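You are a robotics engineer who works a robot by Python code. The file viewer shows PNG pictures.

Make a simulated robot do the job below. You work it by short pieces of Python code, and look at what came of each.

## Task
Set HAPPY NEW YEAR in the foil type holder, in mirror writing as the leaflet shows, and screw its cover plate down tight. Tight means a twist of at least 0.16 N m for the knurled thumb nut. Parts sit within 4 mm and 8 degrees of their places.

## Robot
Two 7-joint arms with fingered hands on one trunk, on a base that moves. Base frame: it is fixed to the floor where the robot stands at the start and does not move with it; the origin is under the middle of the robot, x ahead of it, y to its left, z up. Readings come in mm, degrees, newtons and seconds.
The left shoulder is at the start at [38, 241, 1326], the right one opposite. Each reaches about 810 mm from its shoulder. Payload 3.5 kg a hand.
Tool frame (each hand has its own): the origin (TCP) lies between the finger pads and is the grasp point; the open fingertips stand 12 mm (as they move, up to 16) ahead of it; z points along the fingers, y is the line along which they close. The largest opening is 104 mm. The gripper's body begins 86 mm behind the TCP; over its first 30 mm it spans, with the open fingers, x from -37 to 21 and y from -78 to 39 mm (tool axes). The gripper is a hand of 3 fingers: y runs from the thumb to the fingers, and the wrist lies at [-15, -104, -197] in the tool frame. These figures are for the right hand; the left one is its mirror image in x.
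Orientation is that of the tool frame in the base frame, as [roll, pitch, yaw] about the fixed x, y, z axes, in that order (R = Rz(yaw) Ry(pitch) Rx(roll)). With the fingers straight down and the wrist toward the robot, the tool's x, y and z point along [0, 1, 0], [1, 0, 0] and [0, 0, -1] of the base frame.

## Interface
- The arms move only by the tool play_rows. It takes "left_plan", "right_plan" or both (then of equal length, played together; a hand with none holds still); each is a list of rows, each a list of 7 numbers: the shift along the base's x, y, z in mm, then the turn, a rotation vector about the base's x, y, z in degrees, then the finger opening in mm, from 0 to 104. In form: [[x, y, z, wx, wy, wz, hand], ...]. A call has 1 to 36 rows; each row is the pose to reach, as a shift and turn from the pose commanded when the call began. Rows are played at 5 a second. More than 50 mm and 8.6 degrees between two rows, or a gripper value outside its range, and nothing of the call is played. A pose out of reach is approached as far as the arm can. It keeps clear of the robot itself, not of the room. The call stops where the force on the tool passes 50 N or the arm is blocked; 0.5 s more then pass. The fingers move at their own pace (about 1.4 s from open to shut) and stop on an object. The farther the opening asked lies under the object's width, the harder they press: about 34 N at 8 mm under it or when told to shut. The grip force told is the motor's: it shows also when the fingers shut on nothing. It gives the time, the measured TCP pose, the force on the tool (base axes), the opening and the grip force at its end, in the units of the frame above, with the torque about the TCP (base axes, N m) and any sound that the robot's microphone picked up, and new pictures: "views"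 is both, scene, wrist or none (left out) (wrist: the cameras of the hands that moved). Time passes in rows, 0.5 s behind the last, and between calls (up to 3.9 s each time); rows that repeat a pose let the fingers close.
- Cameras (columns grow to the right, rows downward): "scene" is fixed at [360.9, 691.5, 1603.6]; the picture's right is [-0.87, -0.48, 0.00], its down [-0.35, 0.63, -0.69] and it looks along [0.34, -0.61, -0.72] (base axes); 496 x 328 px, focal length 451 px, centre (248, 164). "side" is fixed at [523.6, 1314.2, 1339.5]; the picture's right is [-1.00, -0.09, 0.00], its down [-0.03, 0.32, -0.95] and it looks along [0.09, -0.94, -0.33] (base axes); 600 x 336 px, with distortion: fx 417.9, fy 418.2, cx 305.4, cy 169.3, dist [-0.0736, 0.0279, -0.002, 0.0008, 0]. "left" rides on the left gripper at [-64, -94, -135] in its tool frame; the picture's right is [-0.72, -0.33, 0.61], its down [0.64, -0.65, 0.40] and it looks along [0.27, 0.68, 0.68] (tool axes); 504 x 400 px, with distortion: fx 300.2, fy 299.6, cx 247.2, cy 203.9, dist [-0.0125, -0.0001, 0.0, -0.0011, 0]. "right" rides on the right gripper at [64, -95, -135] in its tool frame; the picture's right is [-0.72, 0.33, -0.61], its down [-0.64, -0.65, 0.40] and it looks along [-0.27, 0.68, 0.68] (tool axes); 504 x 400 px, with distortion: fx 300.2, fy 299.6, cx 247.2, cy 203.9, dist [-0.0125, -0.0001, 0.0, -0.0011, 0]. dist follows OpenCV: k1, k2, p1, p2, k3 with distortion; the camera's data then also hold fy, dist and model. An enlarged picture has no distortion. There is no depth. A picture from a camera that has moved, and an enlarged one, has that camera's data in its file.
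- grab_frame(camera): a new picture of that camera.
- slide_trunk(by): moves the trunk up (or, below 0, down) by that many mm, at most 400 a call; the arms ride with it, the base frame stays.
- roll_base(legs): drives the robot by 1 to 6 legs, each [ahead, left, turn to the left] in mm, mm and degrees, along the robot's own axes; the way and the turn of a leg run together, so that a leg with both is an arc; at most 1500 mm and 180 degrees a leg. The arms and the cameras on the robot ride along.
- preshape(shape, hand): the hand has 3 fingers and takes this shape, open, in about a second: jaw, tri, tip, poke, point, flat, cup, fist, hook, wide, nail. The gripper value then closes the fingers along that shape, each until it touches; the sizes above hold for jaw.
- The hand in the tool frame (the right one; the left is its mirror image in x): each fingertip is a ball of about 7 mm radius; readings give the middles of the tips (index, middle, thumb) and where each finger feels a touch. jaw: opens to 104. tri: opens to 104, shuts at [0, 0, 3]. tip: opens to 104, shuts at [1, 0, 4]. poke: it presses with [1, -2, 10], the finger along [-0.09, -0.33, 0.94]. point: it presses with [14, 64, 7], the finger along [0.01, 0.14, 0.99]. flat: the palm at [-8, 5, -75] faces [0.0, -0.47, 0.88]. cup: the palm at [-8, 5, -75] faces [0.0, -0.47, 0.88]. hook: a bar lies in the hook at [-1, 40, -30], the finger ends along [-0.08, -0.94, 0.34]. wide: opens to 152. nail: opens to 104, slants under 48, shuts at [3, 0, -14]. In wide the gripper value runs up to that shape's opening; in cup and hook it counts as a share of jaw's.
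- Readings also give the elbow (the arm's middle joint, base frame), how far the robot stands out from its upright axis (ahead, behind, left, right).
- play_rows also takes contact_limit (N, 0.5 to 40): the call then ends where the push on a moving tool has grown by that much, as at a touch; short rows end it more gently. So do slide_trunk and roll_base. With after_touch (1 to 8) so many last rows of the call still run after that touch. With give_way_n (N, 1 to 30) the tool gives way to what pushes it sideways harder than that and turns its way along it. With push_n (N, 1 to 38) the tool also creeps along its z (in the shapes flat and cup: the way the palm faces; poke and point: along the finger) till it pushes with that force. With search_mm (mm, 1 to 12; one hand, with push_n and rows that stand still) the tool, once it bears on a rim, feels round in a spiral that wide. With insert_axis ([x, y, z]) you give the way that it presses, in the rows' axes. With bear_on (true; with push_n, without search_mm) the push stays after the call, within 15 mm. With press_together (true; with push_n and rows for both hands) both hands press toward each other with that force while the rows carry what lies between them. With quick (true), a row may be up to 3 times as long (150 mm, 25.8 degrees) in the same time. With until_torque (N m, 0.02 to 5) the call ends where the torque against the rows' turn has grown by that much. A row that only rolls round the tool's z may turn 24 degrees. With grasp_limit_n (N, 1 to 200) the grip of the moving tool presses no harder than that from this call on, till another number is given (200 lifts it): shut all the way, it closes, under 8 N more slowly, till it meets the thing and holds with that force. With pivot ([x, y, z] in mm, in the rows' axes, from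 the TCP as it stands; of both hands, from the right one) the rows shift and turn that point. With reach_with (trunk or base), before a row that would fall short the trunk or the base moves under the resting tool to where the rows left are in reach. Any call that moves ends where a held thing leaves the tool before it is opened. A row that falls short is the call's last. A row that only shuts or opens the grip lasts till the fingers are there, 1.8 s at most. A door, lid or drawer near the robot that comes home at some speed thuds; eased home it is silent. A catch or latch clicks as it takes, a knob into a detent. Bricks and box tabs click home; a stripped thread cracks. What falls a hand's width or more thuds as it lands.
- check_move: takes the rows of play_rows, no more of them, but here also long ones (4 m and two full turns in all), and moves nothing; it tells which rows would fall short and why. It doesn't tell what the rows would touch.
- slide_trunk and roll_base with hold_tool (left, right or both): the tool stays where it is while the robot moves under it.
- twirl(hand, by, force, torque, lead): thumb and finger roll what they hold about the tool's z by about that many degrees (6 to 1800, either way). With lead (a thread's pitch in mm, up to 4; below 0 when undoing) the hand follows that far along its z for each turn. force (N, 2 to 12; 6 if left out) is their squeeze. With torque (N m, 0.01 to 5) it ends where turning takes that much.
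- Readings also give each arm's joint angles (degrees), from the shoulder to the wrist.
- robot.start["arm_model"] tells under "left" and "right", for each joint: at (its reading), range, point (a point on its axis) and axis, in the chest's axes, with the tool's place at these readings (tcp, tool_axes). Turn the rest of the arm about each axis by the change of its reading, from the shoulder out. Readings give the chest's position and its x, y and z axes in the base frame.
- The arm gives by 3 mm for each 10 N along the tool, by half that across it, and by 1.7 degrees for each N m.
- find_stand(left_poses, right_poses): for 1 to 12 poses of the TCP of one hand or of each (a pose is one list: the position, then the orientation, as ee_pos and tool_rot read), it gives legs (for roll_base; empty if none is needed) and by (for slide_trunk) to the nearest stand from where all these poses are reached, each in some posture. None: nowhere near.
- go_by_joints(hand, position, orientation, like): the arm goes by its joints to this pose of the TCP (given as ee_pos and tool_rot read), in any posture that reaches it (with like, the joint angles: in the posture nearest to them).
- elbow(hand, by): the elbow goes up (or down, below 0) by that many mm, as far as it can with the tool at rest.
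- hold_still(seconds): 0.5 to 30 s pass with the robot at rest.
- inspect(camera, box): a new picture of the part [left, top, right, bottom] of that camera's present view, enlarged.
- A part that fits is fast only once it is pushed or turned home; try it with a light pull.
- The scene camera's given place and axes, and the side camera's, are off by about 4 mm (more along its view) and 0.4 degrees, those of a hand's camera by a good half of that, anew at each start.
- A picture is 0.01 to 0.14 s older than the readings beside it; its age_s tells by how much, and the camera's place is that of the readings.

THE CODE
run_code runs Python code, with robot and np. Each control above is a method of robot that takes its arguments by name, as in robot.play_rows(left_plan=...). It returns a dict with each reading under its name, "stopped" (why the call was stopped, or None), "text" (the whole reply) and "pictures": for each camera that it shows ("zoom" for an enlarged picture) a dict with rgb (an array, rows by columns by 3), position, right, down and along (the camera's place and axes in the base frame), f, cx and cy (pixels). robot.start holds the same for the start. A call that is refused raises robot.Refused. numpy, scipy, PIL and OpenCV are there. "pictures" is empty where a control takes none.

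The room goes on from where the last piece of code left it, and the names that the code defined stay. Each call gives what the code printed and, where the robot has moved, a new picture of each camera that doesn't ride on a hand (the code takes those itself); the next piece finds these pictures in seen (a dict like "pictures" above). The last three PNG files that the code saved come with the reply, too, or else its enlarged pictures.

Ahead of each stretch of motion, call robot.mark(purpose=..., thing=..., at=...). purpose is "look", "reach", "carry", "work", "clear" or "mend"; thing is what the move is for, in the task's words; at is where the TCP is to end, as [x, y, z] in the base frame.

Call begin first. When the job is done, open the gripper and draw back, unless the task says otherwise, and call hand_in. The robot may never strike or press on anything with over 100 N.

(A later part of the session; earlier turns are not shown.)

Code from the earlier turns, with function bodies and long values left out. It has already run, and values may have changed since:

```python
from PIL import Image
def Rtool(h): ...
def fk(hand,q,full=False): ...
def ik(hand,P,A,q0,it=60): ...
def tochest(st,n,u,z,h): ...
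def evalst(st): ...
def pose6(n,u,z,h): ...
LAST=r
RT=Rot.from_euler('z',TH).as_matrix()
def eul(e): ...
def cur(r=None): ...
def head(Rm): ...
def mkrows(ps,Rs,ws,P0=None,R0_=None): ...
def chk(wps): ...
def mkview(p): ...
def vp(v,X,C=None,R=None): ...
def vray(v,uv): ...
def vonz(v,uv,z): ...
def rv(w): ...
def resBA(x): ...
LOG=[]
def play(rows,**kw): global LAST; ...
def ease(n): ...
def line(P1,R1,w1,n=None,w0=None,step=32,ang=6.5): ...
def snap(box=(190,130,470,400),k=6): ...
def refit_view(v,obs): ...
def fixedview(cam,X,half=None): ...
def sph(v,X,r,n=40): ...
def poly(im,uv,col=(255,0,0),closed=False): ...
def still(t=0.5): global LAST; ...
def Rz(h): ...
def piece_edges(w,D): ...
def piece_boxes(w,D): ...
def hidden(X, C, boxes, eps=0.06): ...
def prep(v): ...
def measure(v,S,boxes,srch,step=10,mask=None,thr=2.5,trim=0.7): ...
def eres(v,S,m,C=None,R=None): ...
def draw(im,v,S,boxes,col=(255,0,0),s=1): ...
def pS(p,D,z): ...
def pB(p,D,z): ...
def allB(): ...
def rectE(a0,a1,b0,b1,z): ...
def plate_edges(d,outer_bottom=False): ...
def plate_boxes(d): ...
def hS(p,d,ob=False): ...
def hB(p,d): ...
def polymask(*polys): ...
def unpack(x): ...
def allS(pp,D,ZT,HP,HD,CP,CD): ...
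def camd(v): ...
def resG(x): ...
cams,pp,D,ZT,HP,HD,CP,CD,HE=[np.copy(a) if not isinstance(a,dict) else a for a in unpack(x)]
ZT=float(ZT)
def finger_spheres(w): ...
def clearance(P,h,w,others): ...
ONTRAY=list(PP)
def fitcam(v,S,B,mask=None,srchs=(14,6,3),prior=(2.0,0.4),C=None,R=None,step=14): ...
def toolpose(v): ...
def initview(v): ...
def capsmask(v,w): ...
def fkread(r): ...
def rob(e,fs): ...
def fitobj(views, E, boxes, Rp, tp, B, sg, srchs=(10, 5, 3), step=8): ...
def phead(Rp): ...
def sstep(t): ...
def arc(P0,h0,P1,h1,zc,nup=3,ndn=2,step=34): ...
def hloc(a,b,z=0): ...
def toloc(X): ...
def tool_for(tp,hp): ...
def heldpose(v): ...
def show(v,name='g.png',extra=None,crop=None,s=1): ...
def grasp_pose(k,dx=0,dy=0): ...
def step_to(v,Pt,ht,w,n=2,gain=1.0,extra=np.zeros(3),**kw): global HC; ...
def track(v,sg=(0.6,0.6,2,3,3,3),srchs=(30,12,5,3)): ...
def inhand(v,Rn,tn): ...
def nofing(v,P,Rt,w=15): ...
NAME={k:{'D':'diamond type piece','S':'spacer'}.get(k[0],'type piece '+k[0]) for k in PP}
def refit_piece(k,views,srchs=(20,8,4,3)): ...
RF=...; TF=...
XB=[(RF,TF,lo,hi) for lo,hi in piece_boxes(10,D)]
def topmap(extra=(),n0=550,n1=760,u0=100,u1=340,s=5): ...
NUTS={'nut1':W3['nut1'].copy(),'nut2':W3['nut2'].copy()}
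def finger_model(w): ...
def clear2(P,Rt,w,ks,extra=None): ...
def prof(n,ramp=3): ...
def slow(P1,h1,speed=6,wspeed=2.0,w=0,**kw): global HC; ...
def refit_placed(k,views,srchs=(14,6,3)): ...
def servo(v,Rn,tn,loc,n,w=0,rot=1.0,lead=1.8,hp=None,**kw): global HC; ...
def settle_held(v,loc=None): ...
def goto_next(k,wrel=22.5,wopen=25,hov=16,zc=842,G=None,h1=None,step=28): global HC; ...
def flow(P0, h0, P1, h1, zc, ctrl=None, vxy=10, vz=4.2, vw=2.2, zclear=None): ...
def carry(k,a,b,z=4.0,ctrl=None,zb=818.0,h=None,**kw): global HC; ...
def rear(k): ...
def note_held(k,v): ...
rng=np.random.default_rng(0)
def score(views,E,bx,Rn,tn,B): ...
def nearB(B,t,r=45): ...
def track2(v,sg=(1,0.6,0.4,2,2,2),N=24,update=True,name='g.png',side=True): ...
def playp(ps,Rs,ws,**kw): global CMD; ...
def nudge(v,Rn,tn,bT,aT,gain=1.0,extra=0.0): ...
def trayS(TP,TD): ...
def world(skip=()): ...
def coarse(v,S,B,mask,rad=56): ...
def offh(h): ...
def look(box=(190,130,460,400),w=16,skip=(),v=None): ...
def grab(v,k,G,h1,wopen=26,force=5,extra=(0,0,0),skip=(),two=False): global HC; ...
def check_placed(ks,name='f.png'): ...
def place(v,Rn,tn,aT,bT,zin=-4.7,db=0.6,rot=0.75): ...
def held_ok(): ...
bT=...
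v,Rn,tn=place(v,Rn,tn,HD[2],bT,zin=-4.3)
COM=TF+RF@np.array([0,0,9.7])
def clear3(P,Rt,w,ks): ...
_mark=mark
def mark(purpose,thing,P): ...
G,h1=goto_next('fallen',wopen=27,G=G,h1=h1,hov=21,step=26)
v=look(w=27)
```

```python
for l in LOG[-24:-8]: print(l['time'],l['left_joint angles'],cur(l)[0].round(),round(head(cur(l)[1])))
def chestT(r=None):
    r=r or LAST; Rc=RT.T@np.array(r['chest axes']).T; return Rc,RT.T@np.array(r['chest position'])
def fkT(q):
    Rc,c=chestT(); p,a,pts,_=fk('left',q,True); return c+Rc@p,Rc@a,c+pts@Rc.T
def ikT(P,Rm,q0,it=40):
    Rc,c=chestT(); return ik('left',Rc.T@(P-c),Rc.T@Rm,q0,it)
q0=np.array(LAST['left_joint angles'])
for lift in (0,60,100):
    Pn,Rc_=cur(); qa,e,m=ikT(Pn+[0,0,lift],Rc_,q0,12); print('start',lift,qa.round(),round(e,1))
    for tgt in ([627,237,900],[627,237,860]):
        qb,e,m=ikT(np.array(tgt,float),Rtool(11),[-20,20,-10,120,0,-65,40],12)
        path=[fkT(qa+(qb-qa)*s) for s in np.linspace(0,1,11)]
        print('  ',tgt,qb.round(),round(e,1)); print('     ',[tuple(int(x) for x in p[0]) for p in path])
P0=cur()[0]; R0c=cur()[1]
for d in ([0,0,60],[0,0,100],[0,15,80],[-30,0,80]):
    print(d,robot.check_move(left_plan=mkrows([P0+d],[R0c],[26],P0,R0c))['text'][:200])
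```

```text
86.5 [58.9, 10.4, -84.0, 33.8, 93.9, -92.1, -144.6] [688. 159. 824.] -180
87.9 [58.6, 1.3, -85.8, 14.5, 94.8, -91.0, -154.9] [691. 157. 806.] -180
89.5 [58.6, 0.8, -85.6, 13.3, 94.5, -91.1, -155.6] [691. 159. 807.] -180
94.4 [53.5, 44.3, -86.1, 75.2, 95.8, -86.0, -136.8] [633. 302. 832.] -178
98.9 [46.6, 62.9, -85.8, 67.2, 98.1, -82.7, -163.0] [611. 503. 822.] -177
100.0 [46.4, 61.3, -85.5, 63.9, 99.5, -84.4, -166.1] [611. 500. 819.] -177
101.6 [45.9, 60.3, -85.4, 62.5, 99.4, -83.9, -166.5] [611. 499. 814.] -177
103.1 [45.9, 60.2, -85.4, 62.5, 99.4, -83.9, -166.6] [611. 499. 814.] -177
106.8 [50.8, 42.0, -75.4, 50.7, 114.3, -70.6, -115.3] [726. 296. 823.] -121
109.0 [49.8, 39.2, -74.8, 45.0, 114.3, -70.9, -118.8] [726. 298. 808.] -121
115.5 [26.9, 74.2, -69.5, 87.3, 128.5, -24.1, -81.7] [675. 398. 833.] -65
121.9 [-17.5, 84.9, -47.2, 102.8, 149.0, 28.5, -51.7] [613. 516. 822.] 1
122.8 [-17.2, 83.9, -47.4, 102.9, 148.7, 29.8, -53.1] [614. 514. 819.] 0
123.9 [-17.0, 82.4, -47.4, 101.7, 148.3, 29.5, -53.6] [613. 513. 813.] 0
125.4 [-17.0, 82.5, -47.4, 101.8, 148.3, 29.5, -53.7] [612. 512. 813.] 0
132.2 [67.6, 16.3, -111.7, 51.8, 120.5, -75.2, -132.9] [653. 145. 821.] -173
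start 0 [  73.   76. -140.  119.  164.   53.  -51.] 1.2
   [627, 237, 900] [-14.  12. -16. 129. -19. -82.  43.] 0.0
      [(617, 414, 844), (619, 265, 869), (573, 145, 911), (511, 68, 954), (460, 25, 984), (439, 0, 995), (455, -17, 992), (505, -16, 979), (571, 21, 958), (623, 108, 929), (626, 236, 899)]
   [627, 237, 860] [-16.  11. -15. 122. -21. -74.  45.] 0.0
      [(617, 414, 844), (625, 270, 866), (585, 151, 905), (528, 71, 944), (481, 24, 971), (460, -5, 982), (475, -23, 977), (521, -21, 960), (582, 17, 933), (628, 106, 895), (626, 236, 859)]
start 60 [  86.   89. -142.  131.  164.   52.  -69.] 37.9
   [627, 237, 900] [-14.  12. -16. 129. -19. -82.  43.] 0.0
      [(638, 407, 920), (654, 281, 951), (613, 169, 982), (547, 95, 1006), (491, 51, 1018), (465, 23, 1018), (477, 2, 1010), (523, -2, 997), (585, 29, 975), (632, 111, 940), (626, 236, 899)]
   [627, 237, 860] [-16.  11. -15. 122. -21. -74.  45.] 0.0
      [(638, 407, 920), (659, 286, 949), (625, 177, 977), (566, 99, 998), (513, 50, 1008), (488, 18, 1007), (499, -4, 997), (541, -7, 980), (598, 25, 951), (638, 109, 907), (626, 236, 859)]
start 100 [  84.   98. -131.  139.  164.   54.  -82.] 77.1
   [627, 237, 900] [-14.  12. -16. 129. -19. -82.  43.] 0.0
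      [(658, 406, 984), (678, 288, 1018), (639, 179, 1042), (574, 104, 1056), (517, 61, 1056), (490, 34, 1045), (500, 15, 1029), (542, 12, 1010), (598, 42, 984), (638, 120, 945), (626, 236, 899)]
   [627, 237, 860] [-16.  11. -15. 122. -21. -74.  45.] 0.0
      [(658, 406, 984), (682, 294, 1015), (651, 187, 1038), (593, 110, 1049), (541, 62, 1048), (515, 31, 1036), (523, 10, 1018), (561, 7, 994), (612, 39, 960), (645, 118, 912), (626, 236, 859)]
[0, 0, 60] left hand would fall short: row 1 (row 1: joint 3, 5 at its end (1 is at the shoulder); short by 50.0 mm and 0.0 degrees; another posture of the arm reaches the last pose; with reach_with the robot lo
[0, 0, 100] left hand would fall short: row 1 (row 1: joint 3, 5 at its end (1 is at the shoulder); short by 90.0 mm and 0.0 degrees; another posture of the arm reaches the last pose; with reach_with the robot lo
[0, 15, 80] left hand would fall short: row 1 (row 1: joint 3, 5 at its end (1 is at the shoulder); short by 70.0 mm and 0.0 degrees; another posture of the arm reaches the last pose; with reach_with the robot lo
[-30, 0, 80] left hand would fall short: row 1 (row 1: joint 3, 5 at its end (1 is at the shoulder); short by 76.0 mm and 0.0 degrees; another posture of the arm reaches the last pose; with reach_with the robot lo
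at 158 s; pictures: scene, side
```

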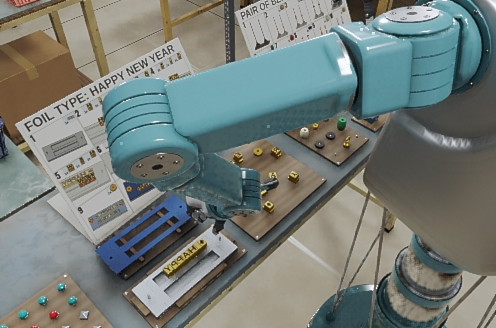

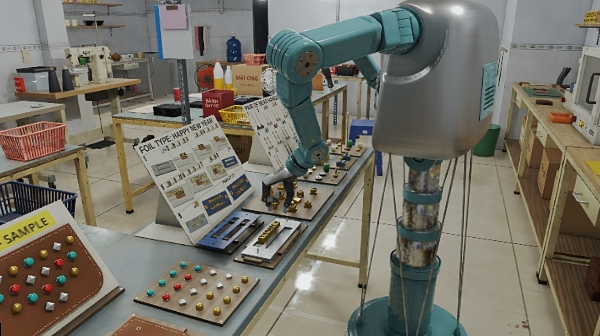

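```python
for l in LOG:
    P_,R_=cur(l)
    if -125<head(R_)<-15: print(l['time'],l['left_joint angles'],P_.round(),round(head(R_)),(RT.T@np.array(l['left_elbow'])).round())
P0=cur()[0]; R0c=cur()[1]
def chkw(wps):
    ps=[np.array(w[:3],float) for w in wps]; Rs=[Rtool(w[3]) for w in wps]
    return robot.check_move(left_plan=mkrows(ps,Rs,[26]*len(ps),P0,R0c))['text'].split('\n')[0][:170]
END=[(630,235,845,11),(630,235,803,11),(590,230,803,11),(652,226,808,-2)]
for hm in (-45,-60,-75,-90,-105):
    for um in (400,340,280):
        print(hm,um,chkw([(620,um,846,hm),(626,240,846,hm*0.5)]+END))
```

```text
22.7 [-1.8, 49.2, -41.2, 113.8, 14.3, -41.5, 29.1] [612. 223. 823.] -41 [ 399.  527. 1115.]
23.8 [-1.8, 47.6, -41.9, 110.3, 13.5, -39.1, 28.4] [611. 223. 807.] -41 [ 398.  519. 1108.]
24.8 [-6.7, 41.4, -36.3, 111.3, 4.4, -45.4, 36.6] [613. 220. 806.] -31 [ 372.  506. 1089.]
26.3 [-6.8, 41.4, -36.3, 111.4, 4.4, -45.4, 36.6] [612. 220. 806.] -31 [ 371.  500. 1090.]
28.1 [-6.3, 44.1, -36.2, 117.0, 5.7, -49.5, 38.0] [612. 221. 831.] -31 [ 377.  511. 1094.]
31.2 [-16.8, 48.3, -26.6, 119.6, 2.1, -48.1, 47.4] [609. 280. 834.] -20 [ 349.  539. 1118.]
64.2 [40.4, 59.4, -87.9, 105.4, 76.6, -25.3, -42.2] [579. 215. 823.] -92 [ 506.  529. 1188.]
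66.7 [39.6, 57.3, -88.3, 100.9, 81.2, -24.1, -48.4] [582. 217. 806.] -93 [ 509.  521. 1176.]
106.8 [50.8, 42.0, -75.4, 50.7, 114.3, -70.6, -115.3] [726. 296. 823.] -121 [ 565.  447. 1168.]
109.0 [49.8, 39.2, -74.8, 45.0, 114.3, -70.9, -118.8] [726. 298. 808.] -121 [ 567.  433. 1159.]
115.5 [26.9, 74.2, -69.5, 87.3, 128.5, -24.1, -81.7] [675. 398. 833.] -65 [ 464.  578. 1231.]
139.9 [66.0, 52.3, -110.8, 86.9, 123.1, -44.0, -102.7] [625. 251. 834.] -125 [ 569.  490. 1224.]
145.4 [31.1, 81.8, -87.2, 101.4, 157.6, -5.9, -104.6] [611. 397. 833.] -58 [ 447.  594. 1263.]
-45 400 left hand would fall short: row 2, 3, 4, 5, 6 (row 2: joint 3, 5 at its end (1 is at the shoulder); short by 30.0 mm and 4.0 degrees; another posture of the arm reaches t
-45 340 left hand would fall short: row 2, 3, 4, 5, 6 (row 2: joint 3, 5 at its end (1 is at the shoulder); short by 23.0 mm and 5.0 degrees; another posture of the arm reaches t
-45 280 left hand would fall short: row 2, 3, 4, 5, 6 (row 2: joint 3, 5 at its end (1 is at the shoulder); short by 15.0 mm and 8.0 degrees; another posture of the arm reaches t
-60 400 every row is in reach
-60 340 left hand would fall short: row 2, 3, 4, 5, 6 (row 2: joint 3, 5 at its end (1 is at the shoulder); short by 9.0 mm and 3.0 degrees; another posture of the arm reaches th
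-60 280 left hand would fall short: row 2, 3, 4, 5, 6 (row 2: joint 3, 5 at its end (1 is at the shoulder); short by 6.0 mm and 4.0 degrees; another posture of the arm reaches th
-75 400 every row is in reach
-75 340 left hand would fall short: row 3, 4, 5, 6 (row 3: joint 3, 5 at its end (1 is at the shoulder); short by 8.0 mm and 46.0 degrees; another posture of the arm reaches the 
-75 280 left hand would fall short: row 3, 4, 5, 6 (row 3: joint 3, 5 at its end (1 is at the shoulder); short by 8.0 mm and 46.0 degrees; another posture of the arm reaches the 
-90 400 every row is in reach
-90 340 every row is in reach
-90 280 left hand would fall short: row 3, 4, 5, 6 (row 3: joint 3, 5 at its end (1 is at the shoulder); short by 6.0 mm and 47.0 degrees; another posture of the arm reaches the 
-105 400 every row is in reach
-105 340 every row is in reach
-105 280 left hand would fall short: row 3, 4, 5, 6 (row 3: joint 3, 5 at its end (1 is at the shoulder); short by 6.0 mm and 47.0 degrees; another posture of the arm reaches the
at 158 s; pictures: scene, side
```

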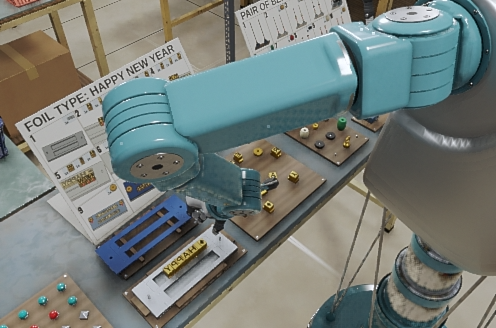

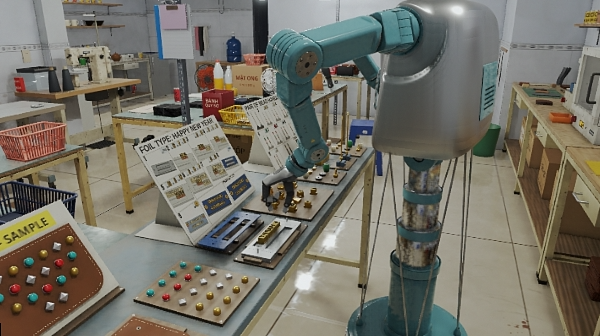

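```python
from scipy.interpolate import PchipInterpolator
CMD=[cur()[0]-np.array([0,0,0.]),cur()[1]]; HC=head(CMD[1])
OFF=np.array([-1.5,0.5,1.0])
T=G+[0,0,24]-OFF
key=np.array([[0,*CMD[0],HC],[13,620,395,846,-76],[20,625,290,846,-44],[27,T[0],T[1]+3,838,5],[30,*T,11]])
f_=PchipInterpolator(key[:,0],key[:,1:]); W=f_(np.arange(1,31))
print(np.abs(np.diff(np.vstack([key[0,1:],W]),axis=0)).max(0))
key2=np.array([[0,*CMD[0],HC],[15,620,395,846,-76],[23,625,290,846,-42],[31,T[0],T[1]+3,838,6],[33,*T,11]])
W=PchipInterpolator(key2[:,0],key2[:,1:])(np.arange(1,34)); print(np.abs(np.diff(np.vstack([key[0,1:],W]),axis=0)).max(0))
ps=[w[:3] for w in W]; Rs=[Rtool(w[3]) for w in W]
txt=robot.check_move(left_plan=mkrows(ps+[T-[0,0,24],T-[45,5,24]],Rs+[Rs[-1]]*2,[27]*(len(ps)+2),*CMD))['text']; print(txt)
```

```text
[ 0.83 19.22  5.11 12.64]
[ 0.73 17.03  7.63 11.21]
every row is in reach
left fingertips at the last pose, as now bent (base frame): [[646.0, 68.0, 797.0], [621.0, 78.0, 848.0], [604.0, 70.0, 798.0]]
at 158 s; pictures: scene, side
```

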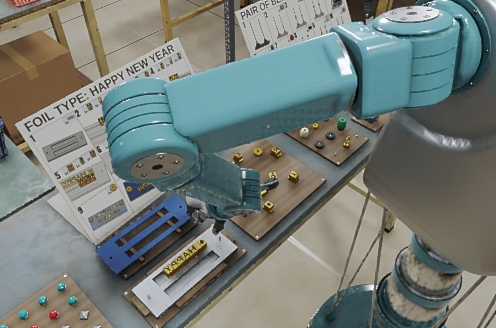

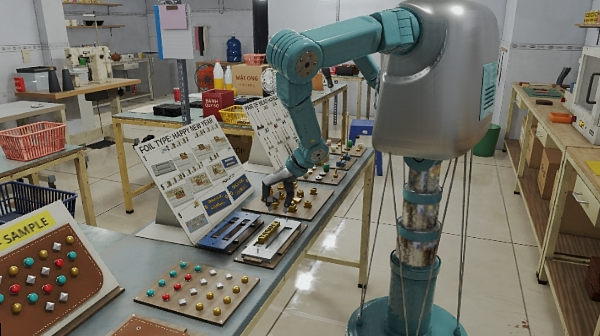

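```python
h_=np.r_[HC+(-76-HC)*prof(13,2),-76+87*prof(17,2),[11]*3]
u_=PchipInterpolator([0,13,21,30,33],[CMD[0][1],393,295,T[1]+1,T[1]])(np.arange(1,34))
n_=np.interp(np.arange(1,34),[0,28],[CMD[0][0],T[0]]); z_=PchipInterpolator([0,5,25,33],[CMD[0][2],846,846,T[2]])(np.arange(1,34))
ps=[np.array(p) for p in zip(n_,u_,z_)]; Rs=[Rtool(h) for h in h_]; print(np.abs(np.diff(np.r_[HC,h_])).max())
txt=robot.check_move(left_plan=mkrows(ps+[T-[0,0,24],T-[45,5,24]],Rs+[Rs[-1]]*2,[27]*(len(ps)+2),*CMD))['text']; print(txt)
_playp=playp
def playp(ps,Rs,ws,**kw):
    global CMD
    r=_playp(ps,Rs,ws,**kw); print('   q',r['left_joint angles'])
    if 'out of reach' in r['text']:
        CMD=list(cur()); raise RuntimeError([l for l in r['text'].split('\n') if 'out of reach' in l][0])
    return r
if 'every row' in txt:
    mark('mend','fallen spacer',G)
    r=playp(ps,Rs,[27]*len(ps)); HC=11.
    v=look(w=27); print(G)
    show(v,crop=(G,500,450)); check_placed(['Y1'])
```

```text
7.506347508557923
every row is in reach
left fingertips at the last pose, as now bent (base frame): [[646.0, 68.0, 797.0], [621.0, 78.0, 848.0], [604.0, 70.0, 798.0]]
t 165.0 stop None P [631.02 236.31 824.6 ] h 11.30 tilt [ 0.35 -0.24] F [-0.1  -0.03  0.1 ] w 26.5 gf 0.0
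   q [-11.5, 21.3, -25.1, 114.0, -19.6, -71.3, 61.3]
look (18, -4) [-0.7  -0.37 -1.26 -0.05  0.45 -0.34] 671 0.82 0.65 P [629.29 237.54 825.51] h 11.34 tilt [ 0.45 -0.2 ] P-CMD [0.51 0.63 0.11] P-fk [-0.44  2.25  0.88]
[627.29 237.41 802.41]
placed Y1 d [ 0.43 -0.14  0.    0.1   0.01  0.18] [(38, 0.44), (26, 0.32)] local [18.4  31.19 -7.68] h 0.18 edges 23.39 38.99
at 165 s; pictures: scene, side, g.png, f.png
```

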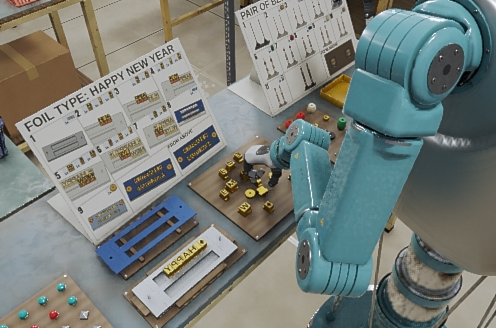

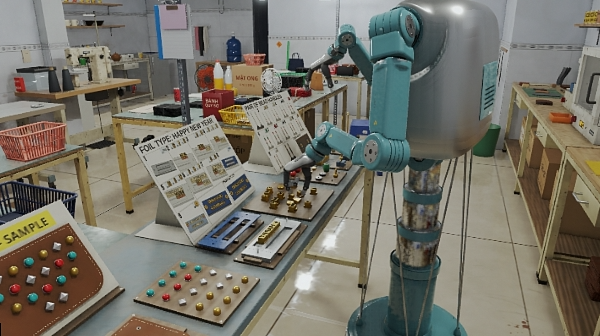

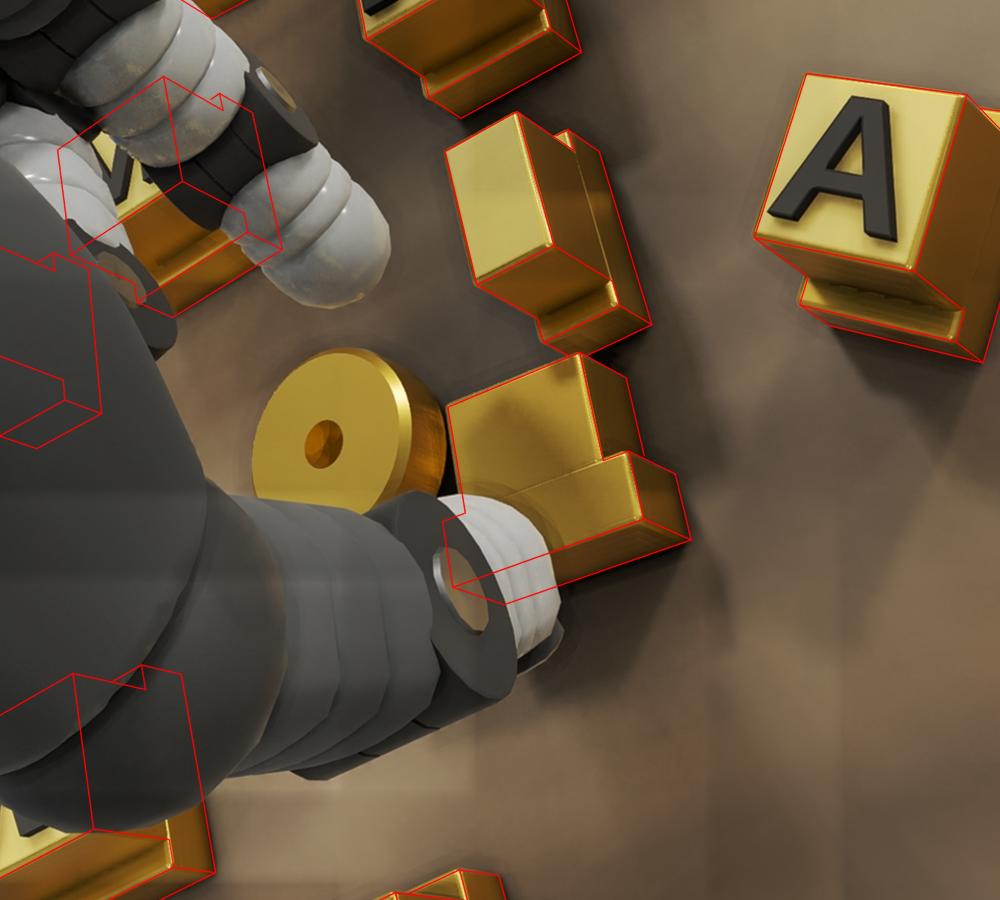

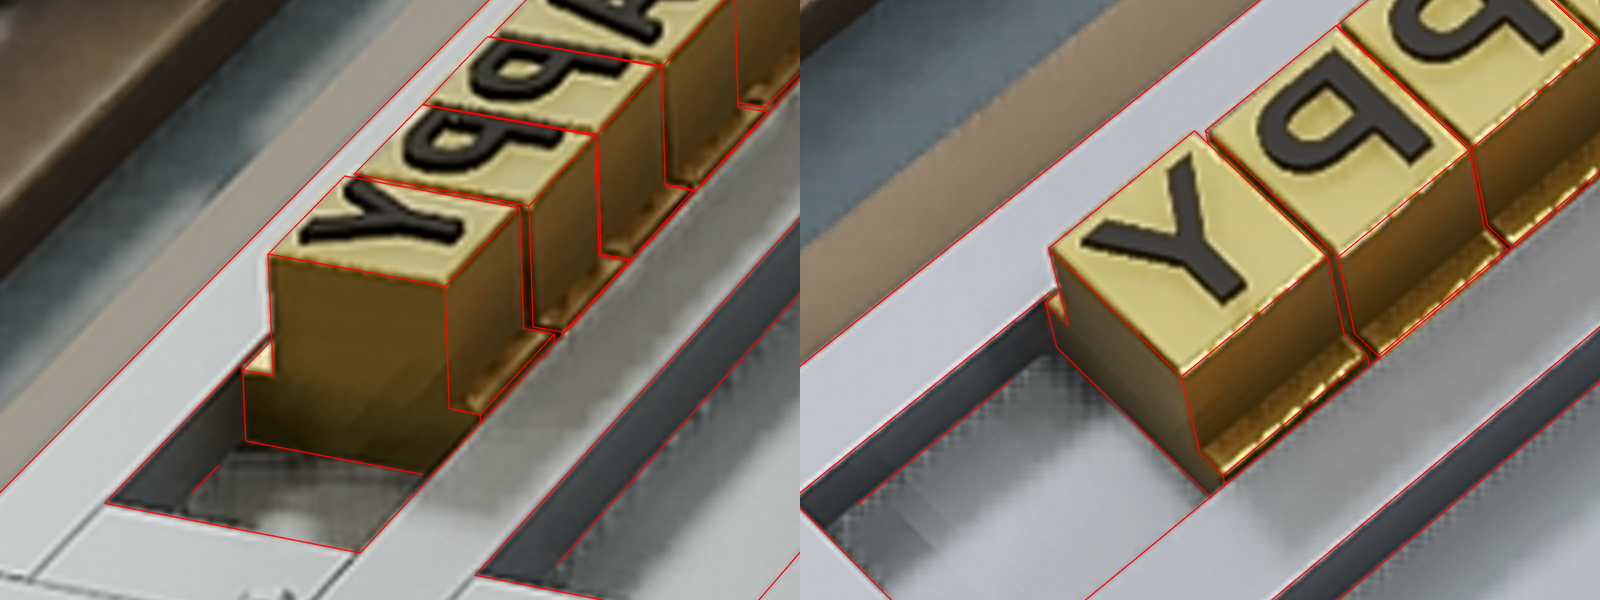

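```python
CMD[0]=CMD[0]+np.array([2.9,-2.2,-1.9])
r=step_to(v,G,11.,27,n=5,contact_limit=2.5)
v=look(w=27); print(G); P,Rt=toolpose(v)
a=show(v,None,crop=(G,400,350)); sd=fixedview('side',P); b=show(sd,None,crop=(P+[0,0,-3],400,350),s=6); Image.fromarray(np.hstack([a,b])).save('g.png')
```

```text
t 166.5 stop None P [626.89 236.23 803.4 ] h 10.80 tilt [ 0.25 -0.26] F [ 0.13  0.66 -0.3 ] w 26.5 gf 0.1
   q [-11.5, 21.6, -26.6, 110.0, -20.8, -67.7, 63.7]
look (12, -2) [-0.67 -0.94 -0.85 -0.23  0.38 -0.23] 629 0.83 0.65 P [625.99 236.58 804.14] h 10.88 tilt [ 0.38 -0.02] P-CMD [-3.69  2.    3.74] P-fk [-1.11  1.38  1.63]
[627.29 237.41 802.41]
at 166 s; pictures: scene, side, g.png
```

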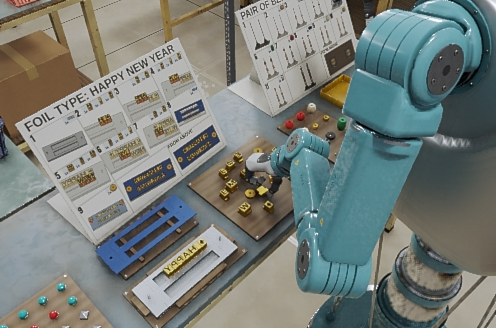

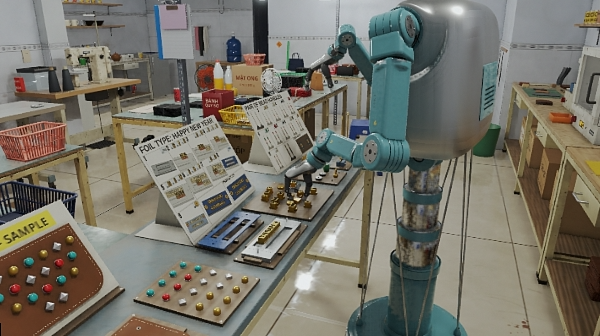

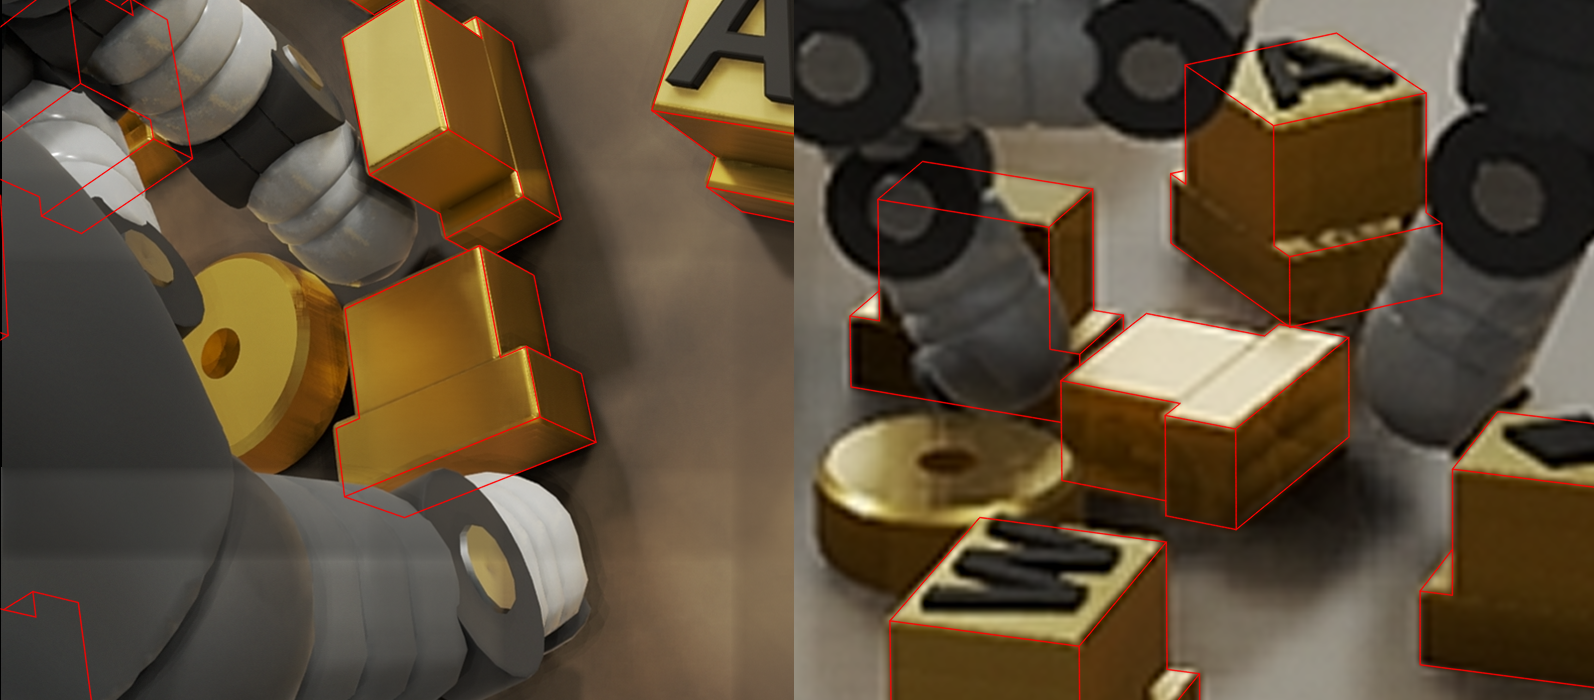

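```python
P0=CMD[0]+[0,0.3,-1.8]
t=prof(8,2); ps=[P0]+[P0+np.array([-41,-9,0])*a for a in t]; Rs=[CMD[1]]+[Rz(-9*a)@CMD[1] for a in t]
mark('mend','fallen spacer',P+[-41,-9,-1.8])
r=playp(ps,Rs,[22]*len(ps),contact_limit=4); HC=head(CMD[1])
v=look(w=22,skip=['fallen']); P,Rt=toolpose(v)
a=show(v,None,crop=(P,400,350)); sd=fixedview('side',P); b=show(sd,None,crop=(P+[0,0,-3],400,350),s=6); Image.fromarray(np.hstack([a,b])).save('g.png')
```

```text
t 169.1 stop None P [587.46 226.14 800.  ] h 2.00 tilt [ 0.31 -0.19] F [ 0.53 -0.06 -0.3 ] w 24.1 gf 0.1
   q [-17.0, 24.9, -29.7, 114.0, -22.1, -63.0, 61.6]
look (20, -8) [-1.37 -0.49 -1.4   0.19  0.67 -0.44] 400 0.79 0.65 P [585.81 227.37 800.63] h 2.10 tilt [ 0.67 -0.44] P-CMD [-2.86  1.49  2.02] P-fk [-1.02  1.42  1.24]
at 169 s; pictures: scene, side, g.png
```

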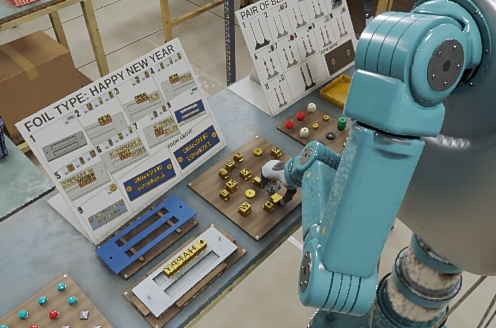

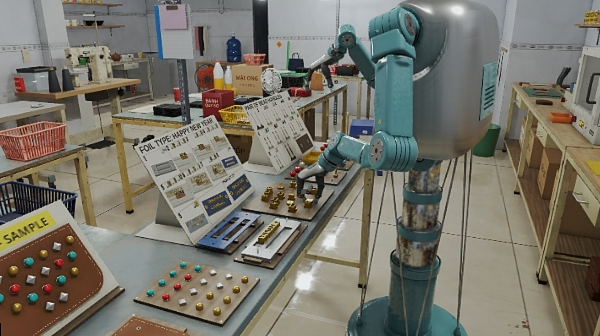

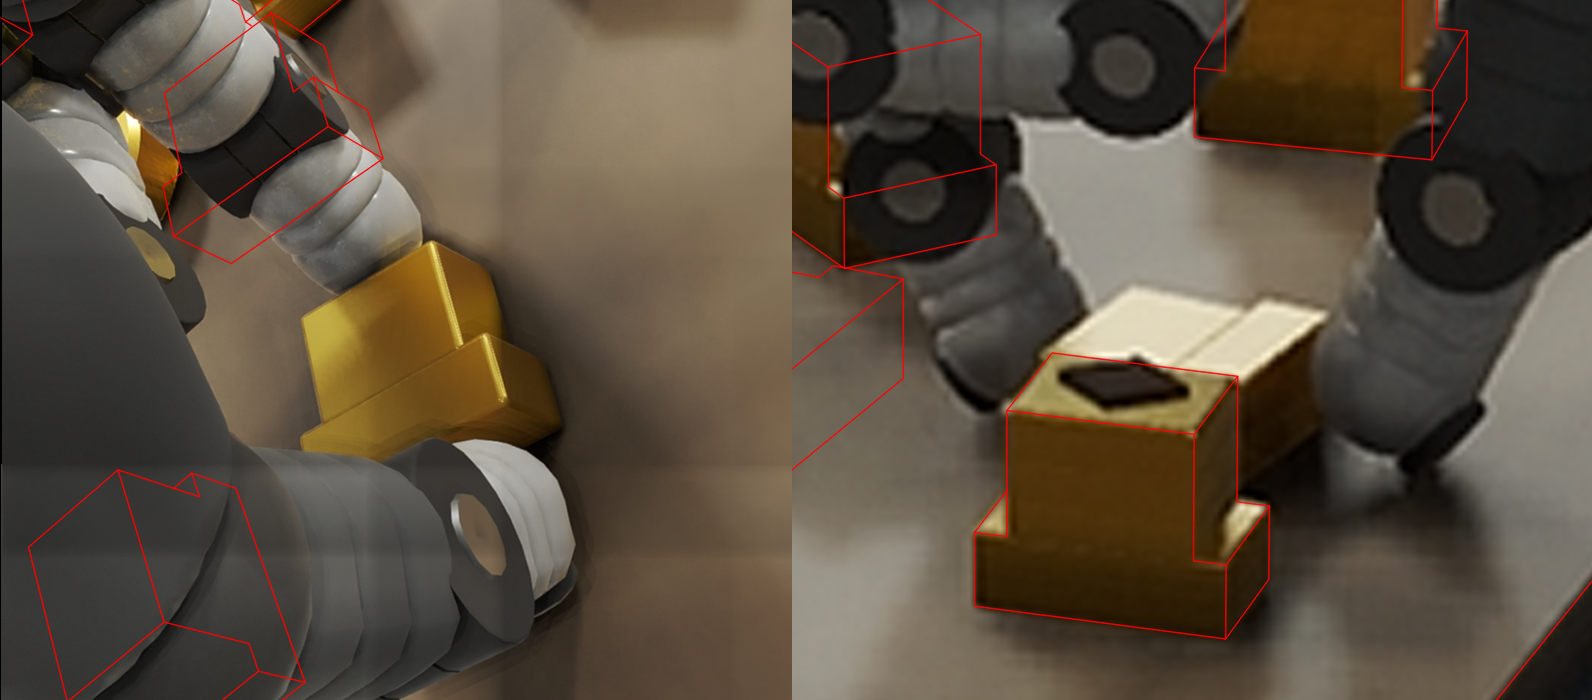

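```python
def fit_fallen(views,R0f,T0f,N=20,sxy=3,sh=8):
    global RF,TF,XB
    S,B=world(['fallen']); E=piece_edges(10,D); bx=piece_boxes(10,D); res=[]
    for i in range(N):
        R1=Rz(rng.normal()*sh*(i>0))@R0f; c=np.array([0,0,9.]); t1=T0f+R0f@c+np.r_[rng.normal(size=2)*sxy*(i>0),0]-R1@c
        Rn,tn,d,st=fitobj(views,E,bx,R1,t1,nearB(B,t1),(2,2,.05,.1,.1,4),srchs=(14,7,3),step=9); res.append((score(views,E,bx,Rn,tn,nearB(B,t1)),Rn,tn))
    res.sort(key=lambda x:-x[0]); _,RF,TF=res[0]; XB=[(RF,TF,lo,hi) for lo,hi in bx]
    print(np.round([x[0] for x in res[:5]]),TF,'top dir',np.degrees(np.arctan2(RF[1,2],RF[0,2])))
fit_fallen([(v,capsmask(v,24),1)],Rz(-3)@RF,TF+[-43,-7,0])
show(v,'h.png',crop=(P,400,350))
OFF=np.array([-3.0,2.0,2.4]); GY=-1.8
G,h1=grasp_pose('S1',dy=0.8); print(G,h1,clear3(G,Rtool(h1),23,ONTRAY))
P0=CMD[0].copy(); T=G+[0,0,16]-OFF
ps,hs,s=arc(P0+[0,0,5],HC,T,h1,830,nup=3,ndn=2,step=22)
mark('reach','spacer',G)
r=playp([P0+[0.7,0,0.5],P0+[0.7,0,5]]+ps,[CMD[1]]*2+[Rtool(h) for h in hs],[27,27]+[27]*3+[23.5]*(len(ps)-3)); HC=h1
v=look(w=24); print(G)
show(v,crop=(G,500,450));
```

```text
[87. 87. 87. 43. 43.] [576.24 230.49 794.51] top dir -8.111503258619548
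[651.99 226.22 807.91] -1.989430578547282 {'N': (1.0, 1), 'S1': (2.8, 3)}
t 171.8 stop None P [652.13 226.5  824.8 ] h -1.50 tilt [ 0.2  -0.01] F [ 0.71 -0.33  0.7 ] w 19.8 gf 0.2
   q [-6.3, 27.7, -28.0, 111.6, -9.7, -65.0, 53.2]
look (12, -4) [-1.04 -1.3  -0.82 -0.24  0.35 -0.41] 521 0.84 0.66 P [651.12 227.28 825.57] h -1.58 tilt [ 0.36 -0.01] P-CMD [-3.87  3.06  4.06] P-fk [-2.24  0.38  1.68]
[651.99 226.22 807.91]
at 172 s; pictures: scene, side, h.png, g.png
```

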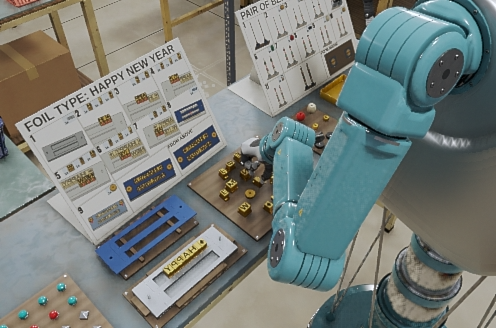

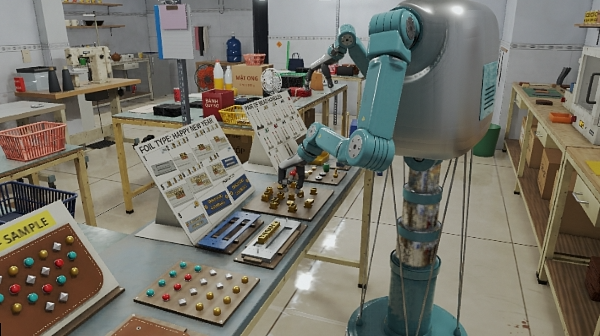

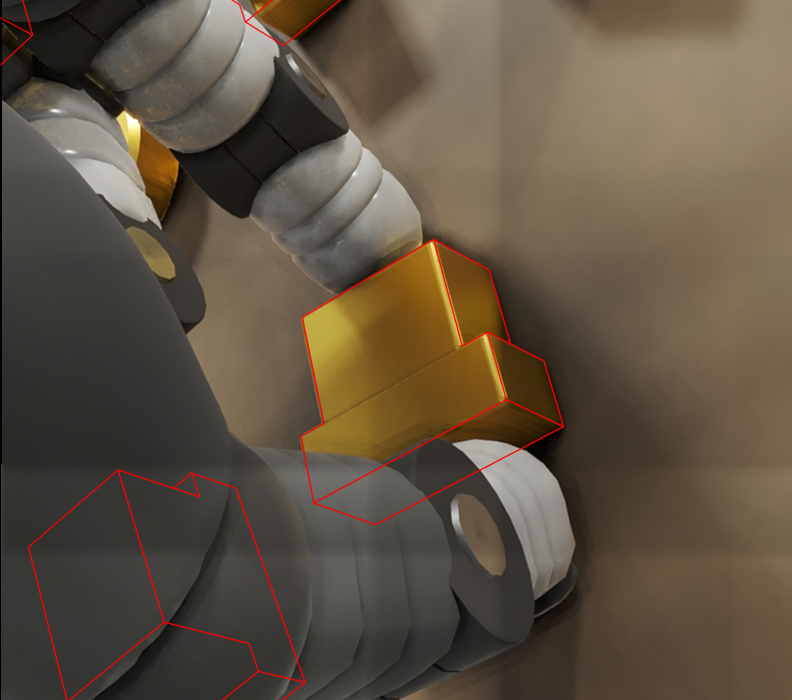

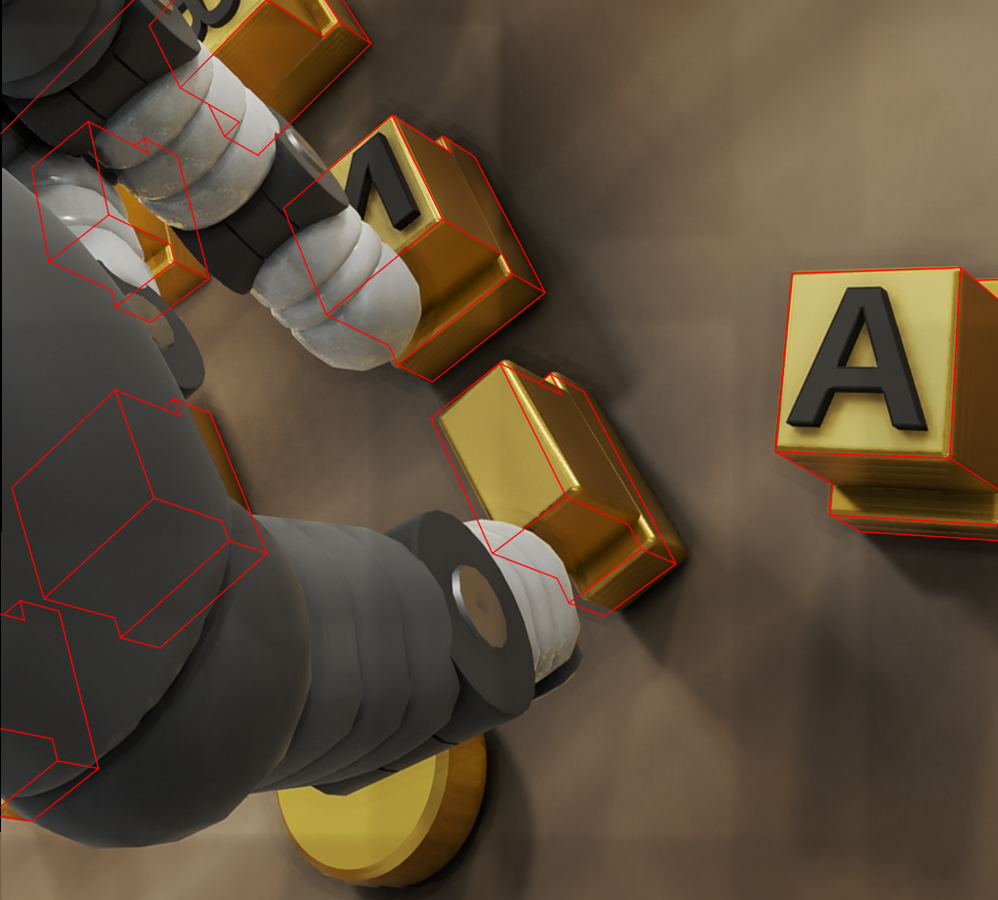

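```python
refit_piece('S1',[(v,capsmask(v,24),1)],srchs=(14,7,3))
for l in LOG:
    t_=l['left_fingertips']
    if l['left_grasp_force']<1: print(l['time'],l['left_grip_width'],t_[0][1],t_[2][1],round(t_[0][1]-t_[2][1],1))
P,Rt=toolpose(v); sd=fixedview('side',P); im=show(sd,None,s=6)
for c,r_ in finger_model(22)[::3]: poly(im,sph(sd,P+Rt@c,r_)*6,(0,255,0))
c=(vp(sd,P+[0,0,-8])*6).astype(int); Image.fromarray(im[c[1]-350:c[1]+350,c[0]-450:c[0]+450]).save('f.png')
im=v['rgb'].copy()
for c,r_ in finger_model(22)[::3]: poly(im,sph(v,P+Rt@c,r_),(0,255,0))
Image.fromarray(im[450:1150,100:800]).save('g.png')
```

```text
S1 [-0.52 -1.36 -0.    0.06 -0.01  3.23] [(108, 0.88)] [650.46 224.9    1.24  10.  ]
7.6 25.8 20.8 -22.1 42.9
15.1 27.2 19.2 -20.3 39.5
16.0 27.2 19.2 -20.3 39.5
20.8 3.4 9.2 -9.3 18.5
22.7 22.8 18.9 -19.7 38.6
23.8 22.8 18.9 -19.7 38.6
24.8 22.1 16.9 -17.1 34.0
41.4 21.3 17.6 -17.9 35.5
45.0 25.4 19.1 -21.0 40.1
59.7 20.9 18.5 -18.9 37.4
64.2 23.8 20.0 -20.2 40.2
82.1 20.6 15.8 -18.8 34.6
86.5 23.5 18.8 -20.2 39.0
87.9 23.4 18.8 -20.2 39.0
103.1 21.2 17.4 -21.1 38.5
106.8 23.1 19.2 -20.3 39.5
125.4 21.6 17.6 -20.4 38.0
132.2 23.6 19.4 -19.9 39.3
154.2 20.6 18.1 -18.6 36.7
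157.5 26.5 21.0 -20.9 41.9
165.0 26.5 21.0 -20.9 41.9
166.5 26.5 21.0 -20.9 41.9
169.1 24.1 18.7 -19.6 38.3
171.8 19.8 18.7 -19.6 38.3
at 172 s; pictures: f.png, g.png
```

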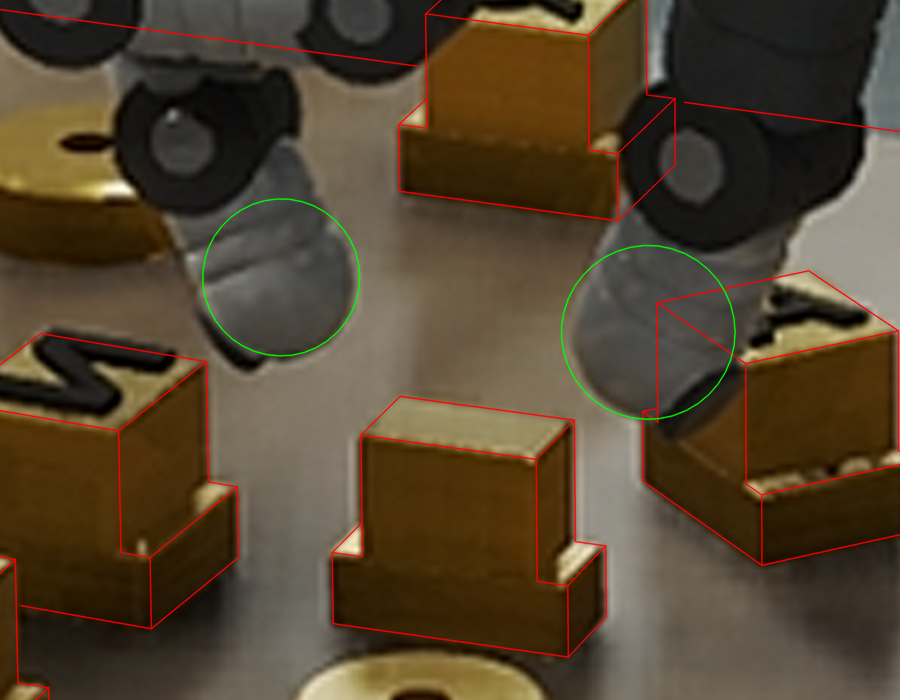

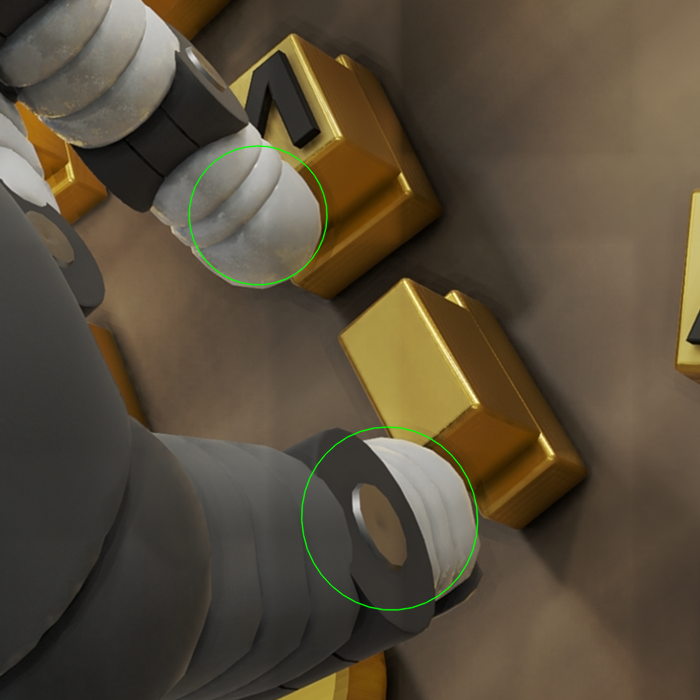

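```python
GY=-1.4; G,h1=grasp_pose('S1',dx=0.2); print(G,h1,clear3(G,Rtool(h1),22.5,ONTRAY))
v2=grab(v,'S1',G,h1,wopen=23.5,two=True,extra=(0,-0.3,0))
```

```text
[651.87 224.73 807.91] 1.2376101404263904 {'N': (1.3, 1), 'S1': (2.1, 3)}
t 173.0 stop None P [653.79 222.29 805.4 ] h 1.10 tilt [0.2 0.1] F [-0.22  0.04 -0.1 ] w 19.7 gf 0.1
   q [-5.9, 24.5, -28.2, 106.9, -13.3, -63.4, 55.7]
look (8, -8) [-0.63 -0.8  -0.21 -0.02  0.27 -0.53] 493 0.67 0.71 P [652.57 223.53 806.18] h 1.36 tilt [ 0.28 -0.23] P-CMD [-3.17  2.16  2.33] P-fk [-2.71  0.37  1.29]
residual [-0.7   1.2   1.73]
t 174.6 stop None P [654.02 225.26 806.6 ] h 1.10 tilt [0.2 0.1] F [ 0.77  0.21 -0.7 ] w 14.1 gf 5.1
   q [-6.2, 24.8, -28.1, 107.4, -13.1, -63.4, 55.6]
[[-0.1, 13.2, 5.1], [9.0, -3.5, -53.3], [-0.5, -16.4, 3.4]] [[0.5, 8.1, 3.8], None, [0.0, -9.6, 2.8]]
look (8, -10) [-0.74 -0.94 -0.74 -0.12  0.36 -0.47] 449 0.78 0.65 P [652.16 225.58 807.03] h 1.29 tilt [ 0.36 -0.13] P-CMD [-2.88  3.01  1.8 ] P-fk [-1.97  1.5   0.95]
held S1 moved [-0.81  0.19 -0.  ] [(78, 0.33)] score 113 in tool [-0.4  -2.62 17.51] rot [0.63 0.54 0.23]
at 175 s; pictures: scene, side, f.png
```

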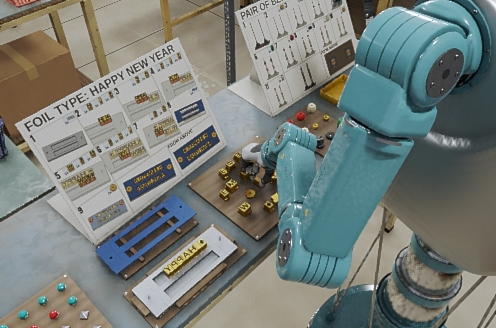

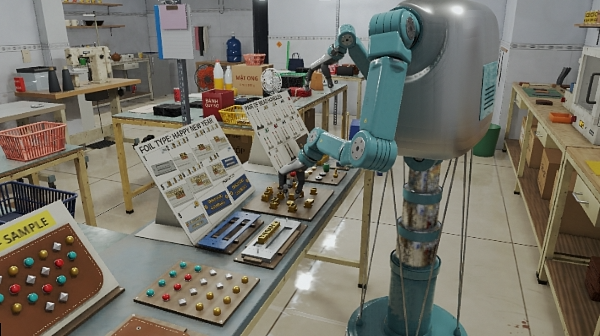

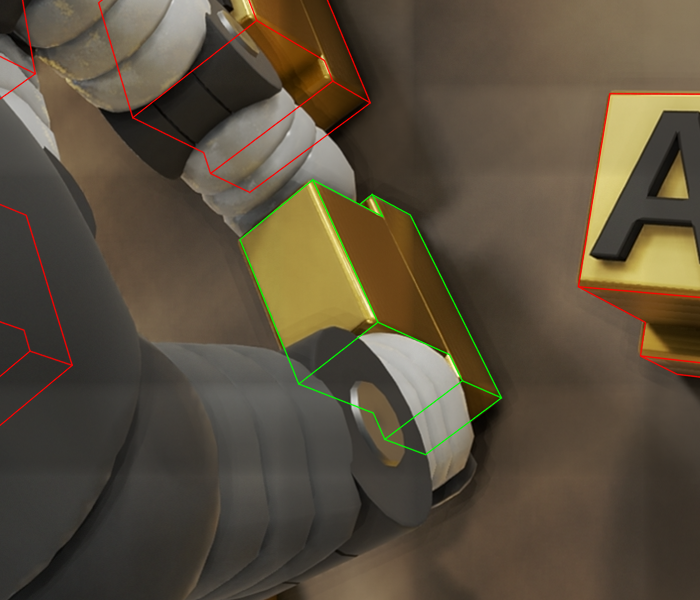

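```python
v=v2; OFF=np.array([-2.6,2.7,2.2]); bT=rear('Y1')+5+0.35
r=carry('S1',HD[2],bT+3,z=4.5,vxy=8,vz=4)
v=look(); Rn,tn=track2(v); print(bT)
```

```text
t 180.5 stop None P [633.96 367.37 835.1 ] h 1.00 tilt [0.2 0.2] F [ 0.18  0.46 -1.  ] w 9.7 gf 5.0
   q [-25.2, 47.1, -11.8, 116.9, 1.2, -51.0, 58.9]
27 [[-0.7, 13.5, 4.7], [7.9, -1.7, -56.6], [0.1, -15.2, 3.4]] [[0.3, 8.8, 4.7], None, [-0.4, -8.9, 3.0]]
t 186.0 stop None P [612.59 544.05 823.7 ] h 1.10 tilt [0.2 0.1] F [-0.04 -0.22 -0.6 ] w 12.1 gf 4.7
   q [-50.8, 61.0, 8.5, 98.9, 13.2, -17.5, 59.9]
27 [[-0.2, 13.3, 4.3], [7.9, -1.7, -56.6], [0.1, -15.2, 3.4]] [[-0.3, 7.5, 4.3], None, [-0.1, -9.7, 2.8]]
look (14, -6) [-0.63 -2.02 -1.56 -0.25  0.44 -0.66] 851 0.63 0.72 P [611.36 544.51 824.1 ] h 1.25 tilt [0.44 0.  ] P-CMD [-3.17  1.79  3.15] P-fk [-1.59  0.79  0.92]
track [132. 130. 129. 122. 121.] [(96, 0.4), (33, 0.18)] in tool [-0.21 -2.24 17.62] [-0.4   1.    0.52] | local [17.91 46.59  5.33] h 0.38 tilt [-0.83 -1.01]
44.33710905485649
at 186 s; pictures: scene, side, g.png
```

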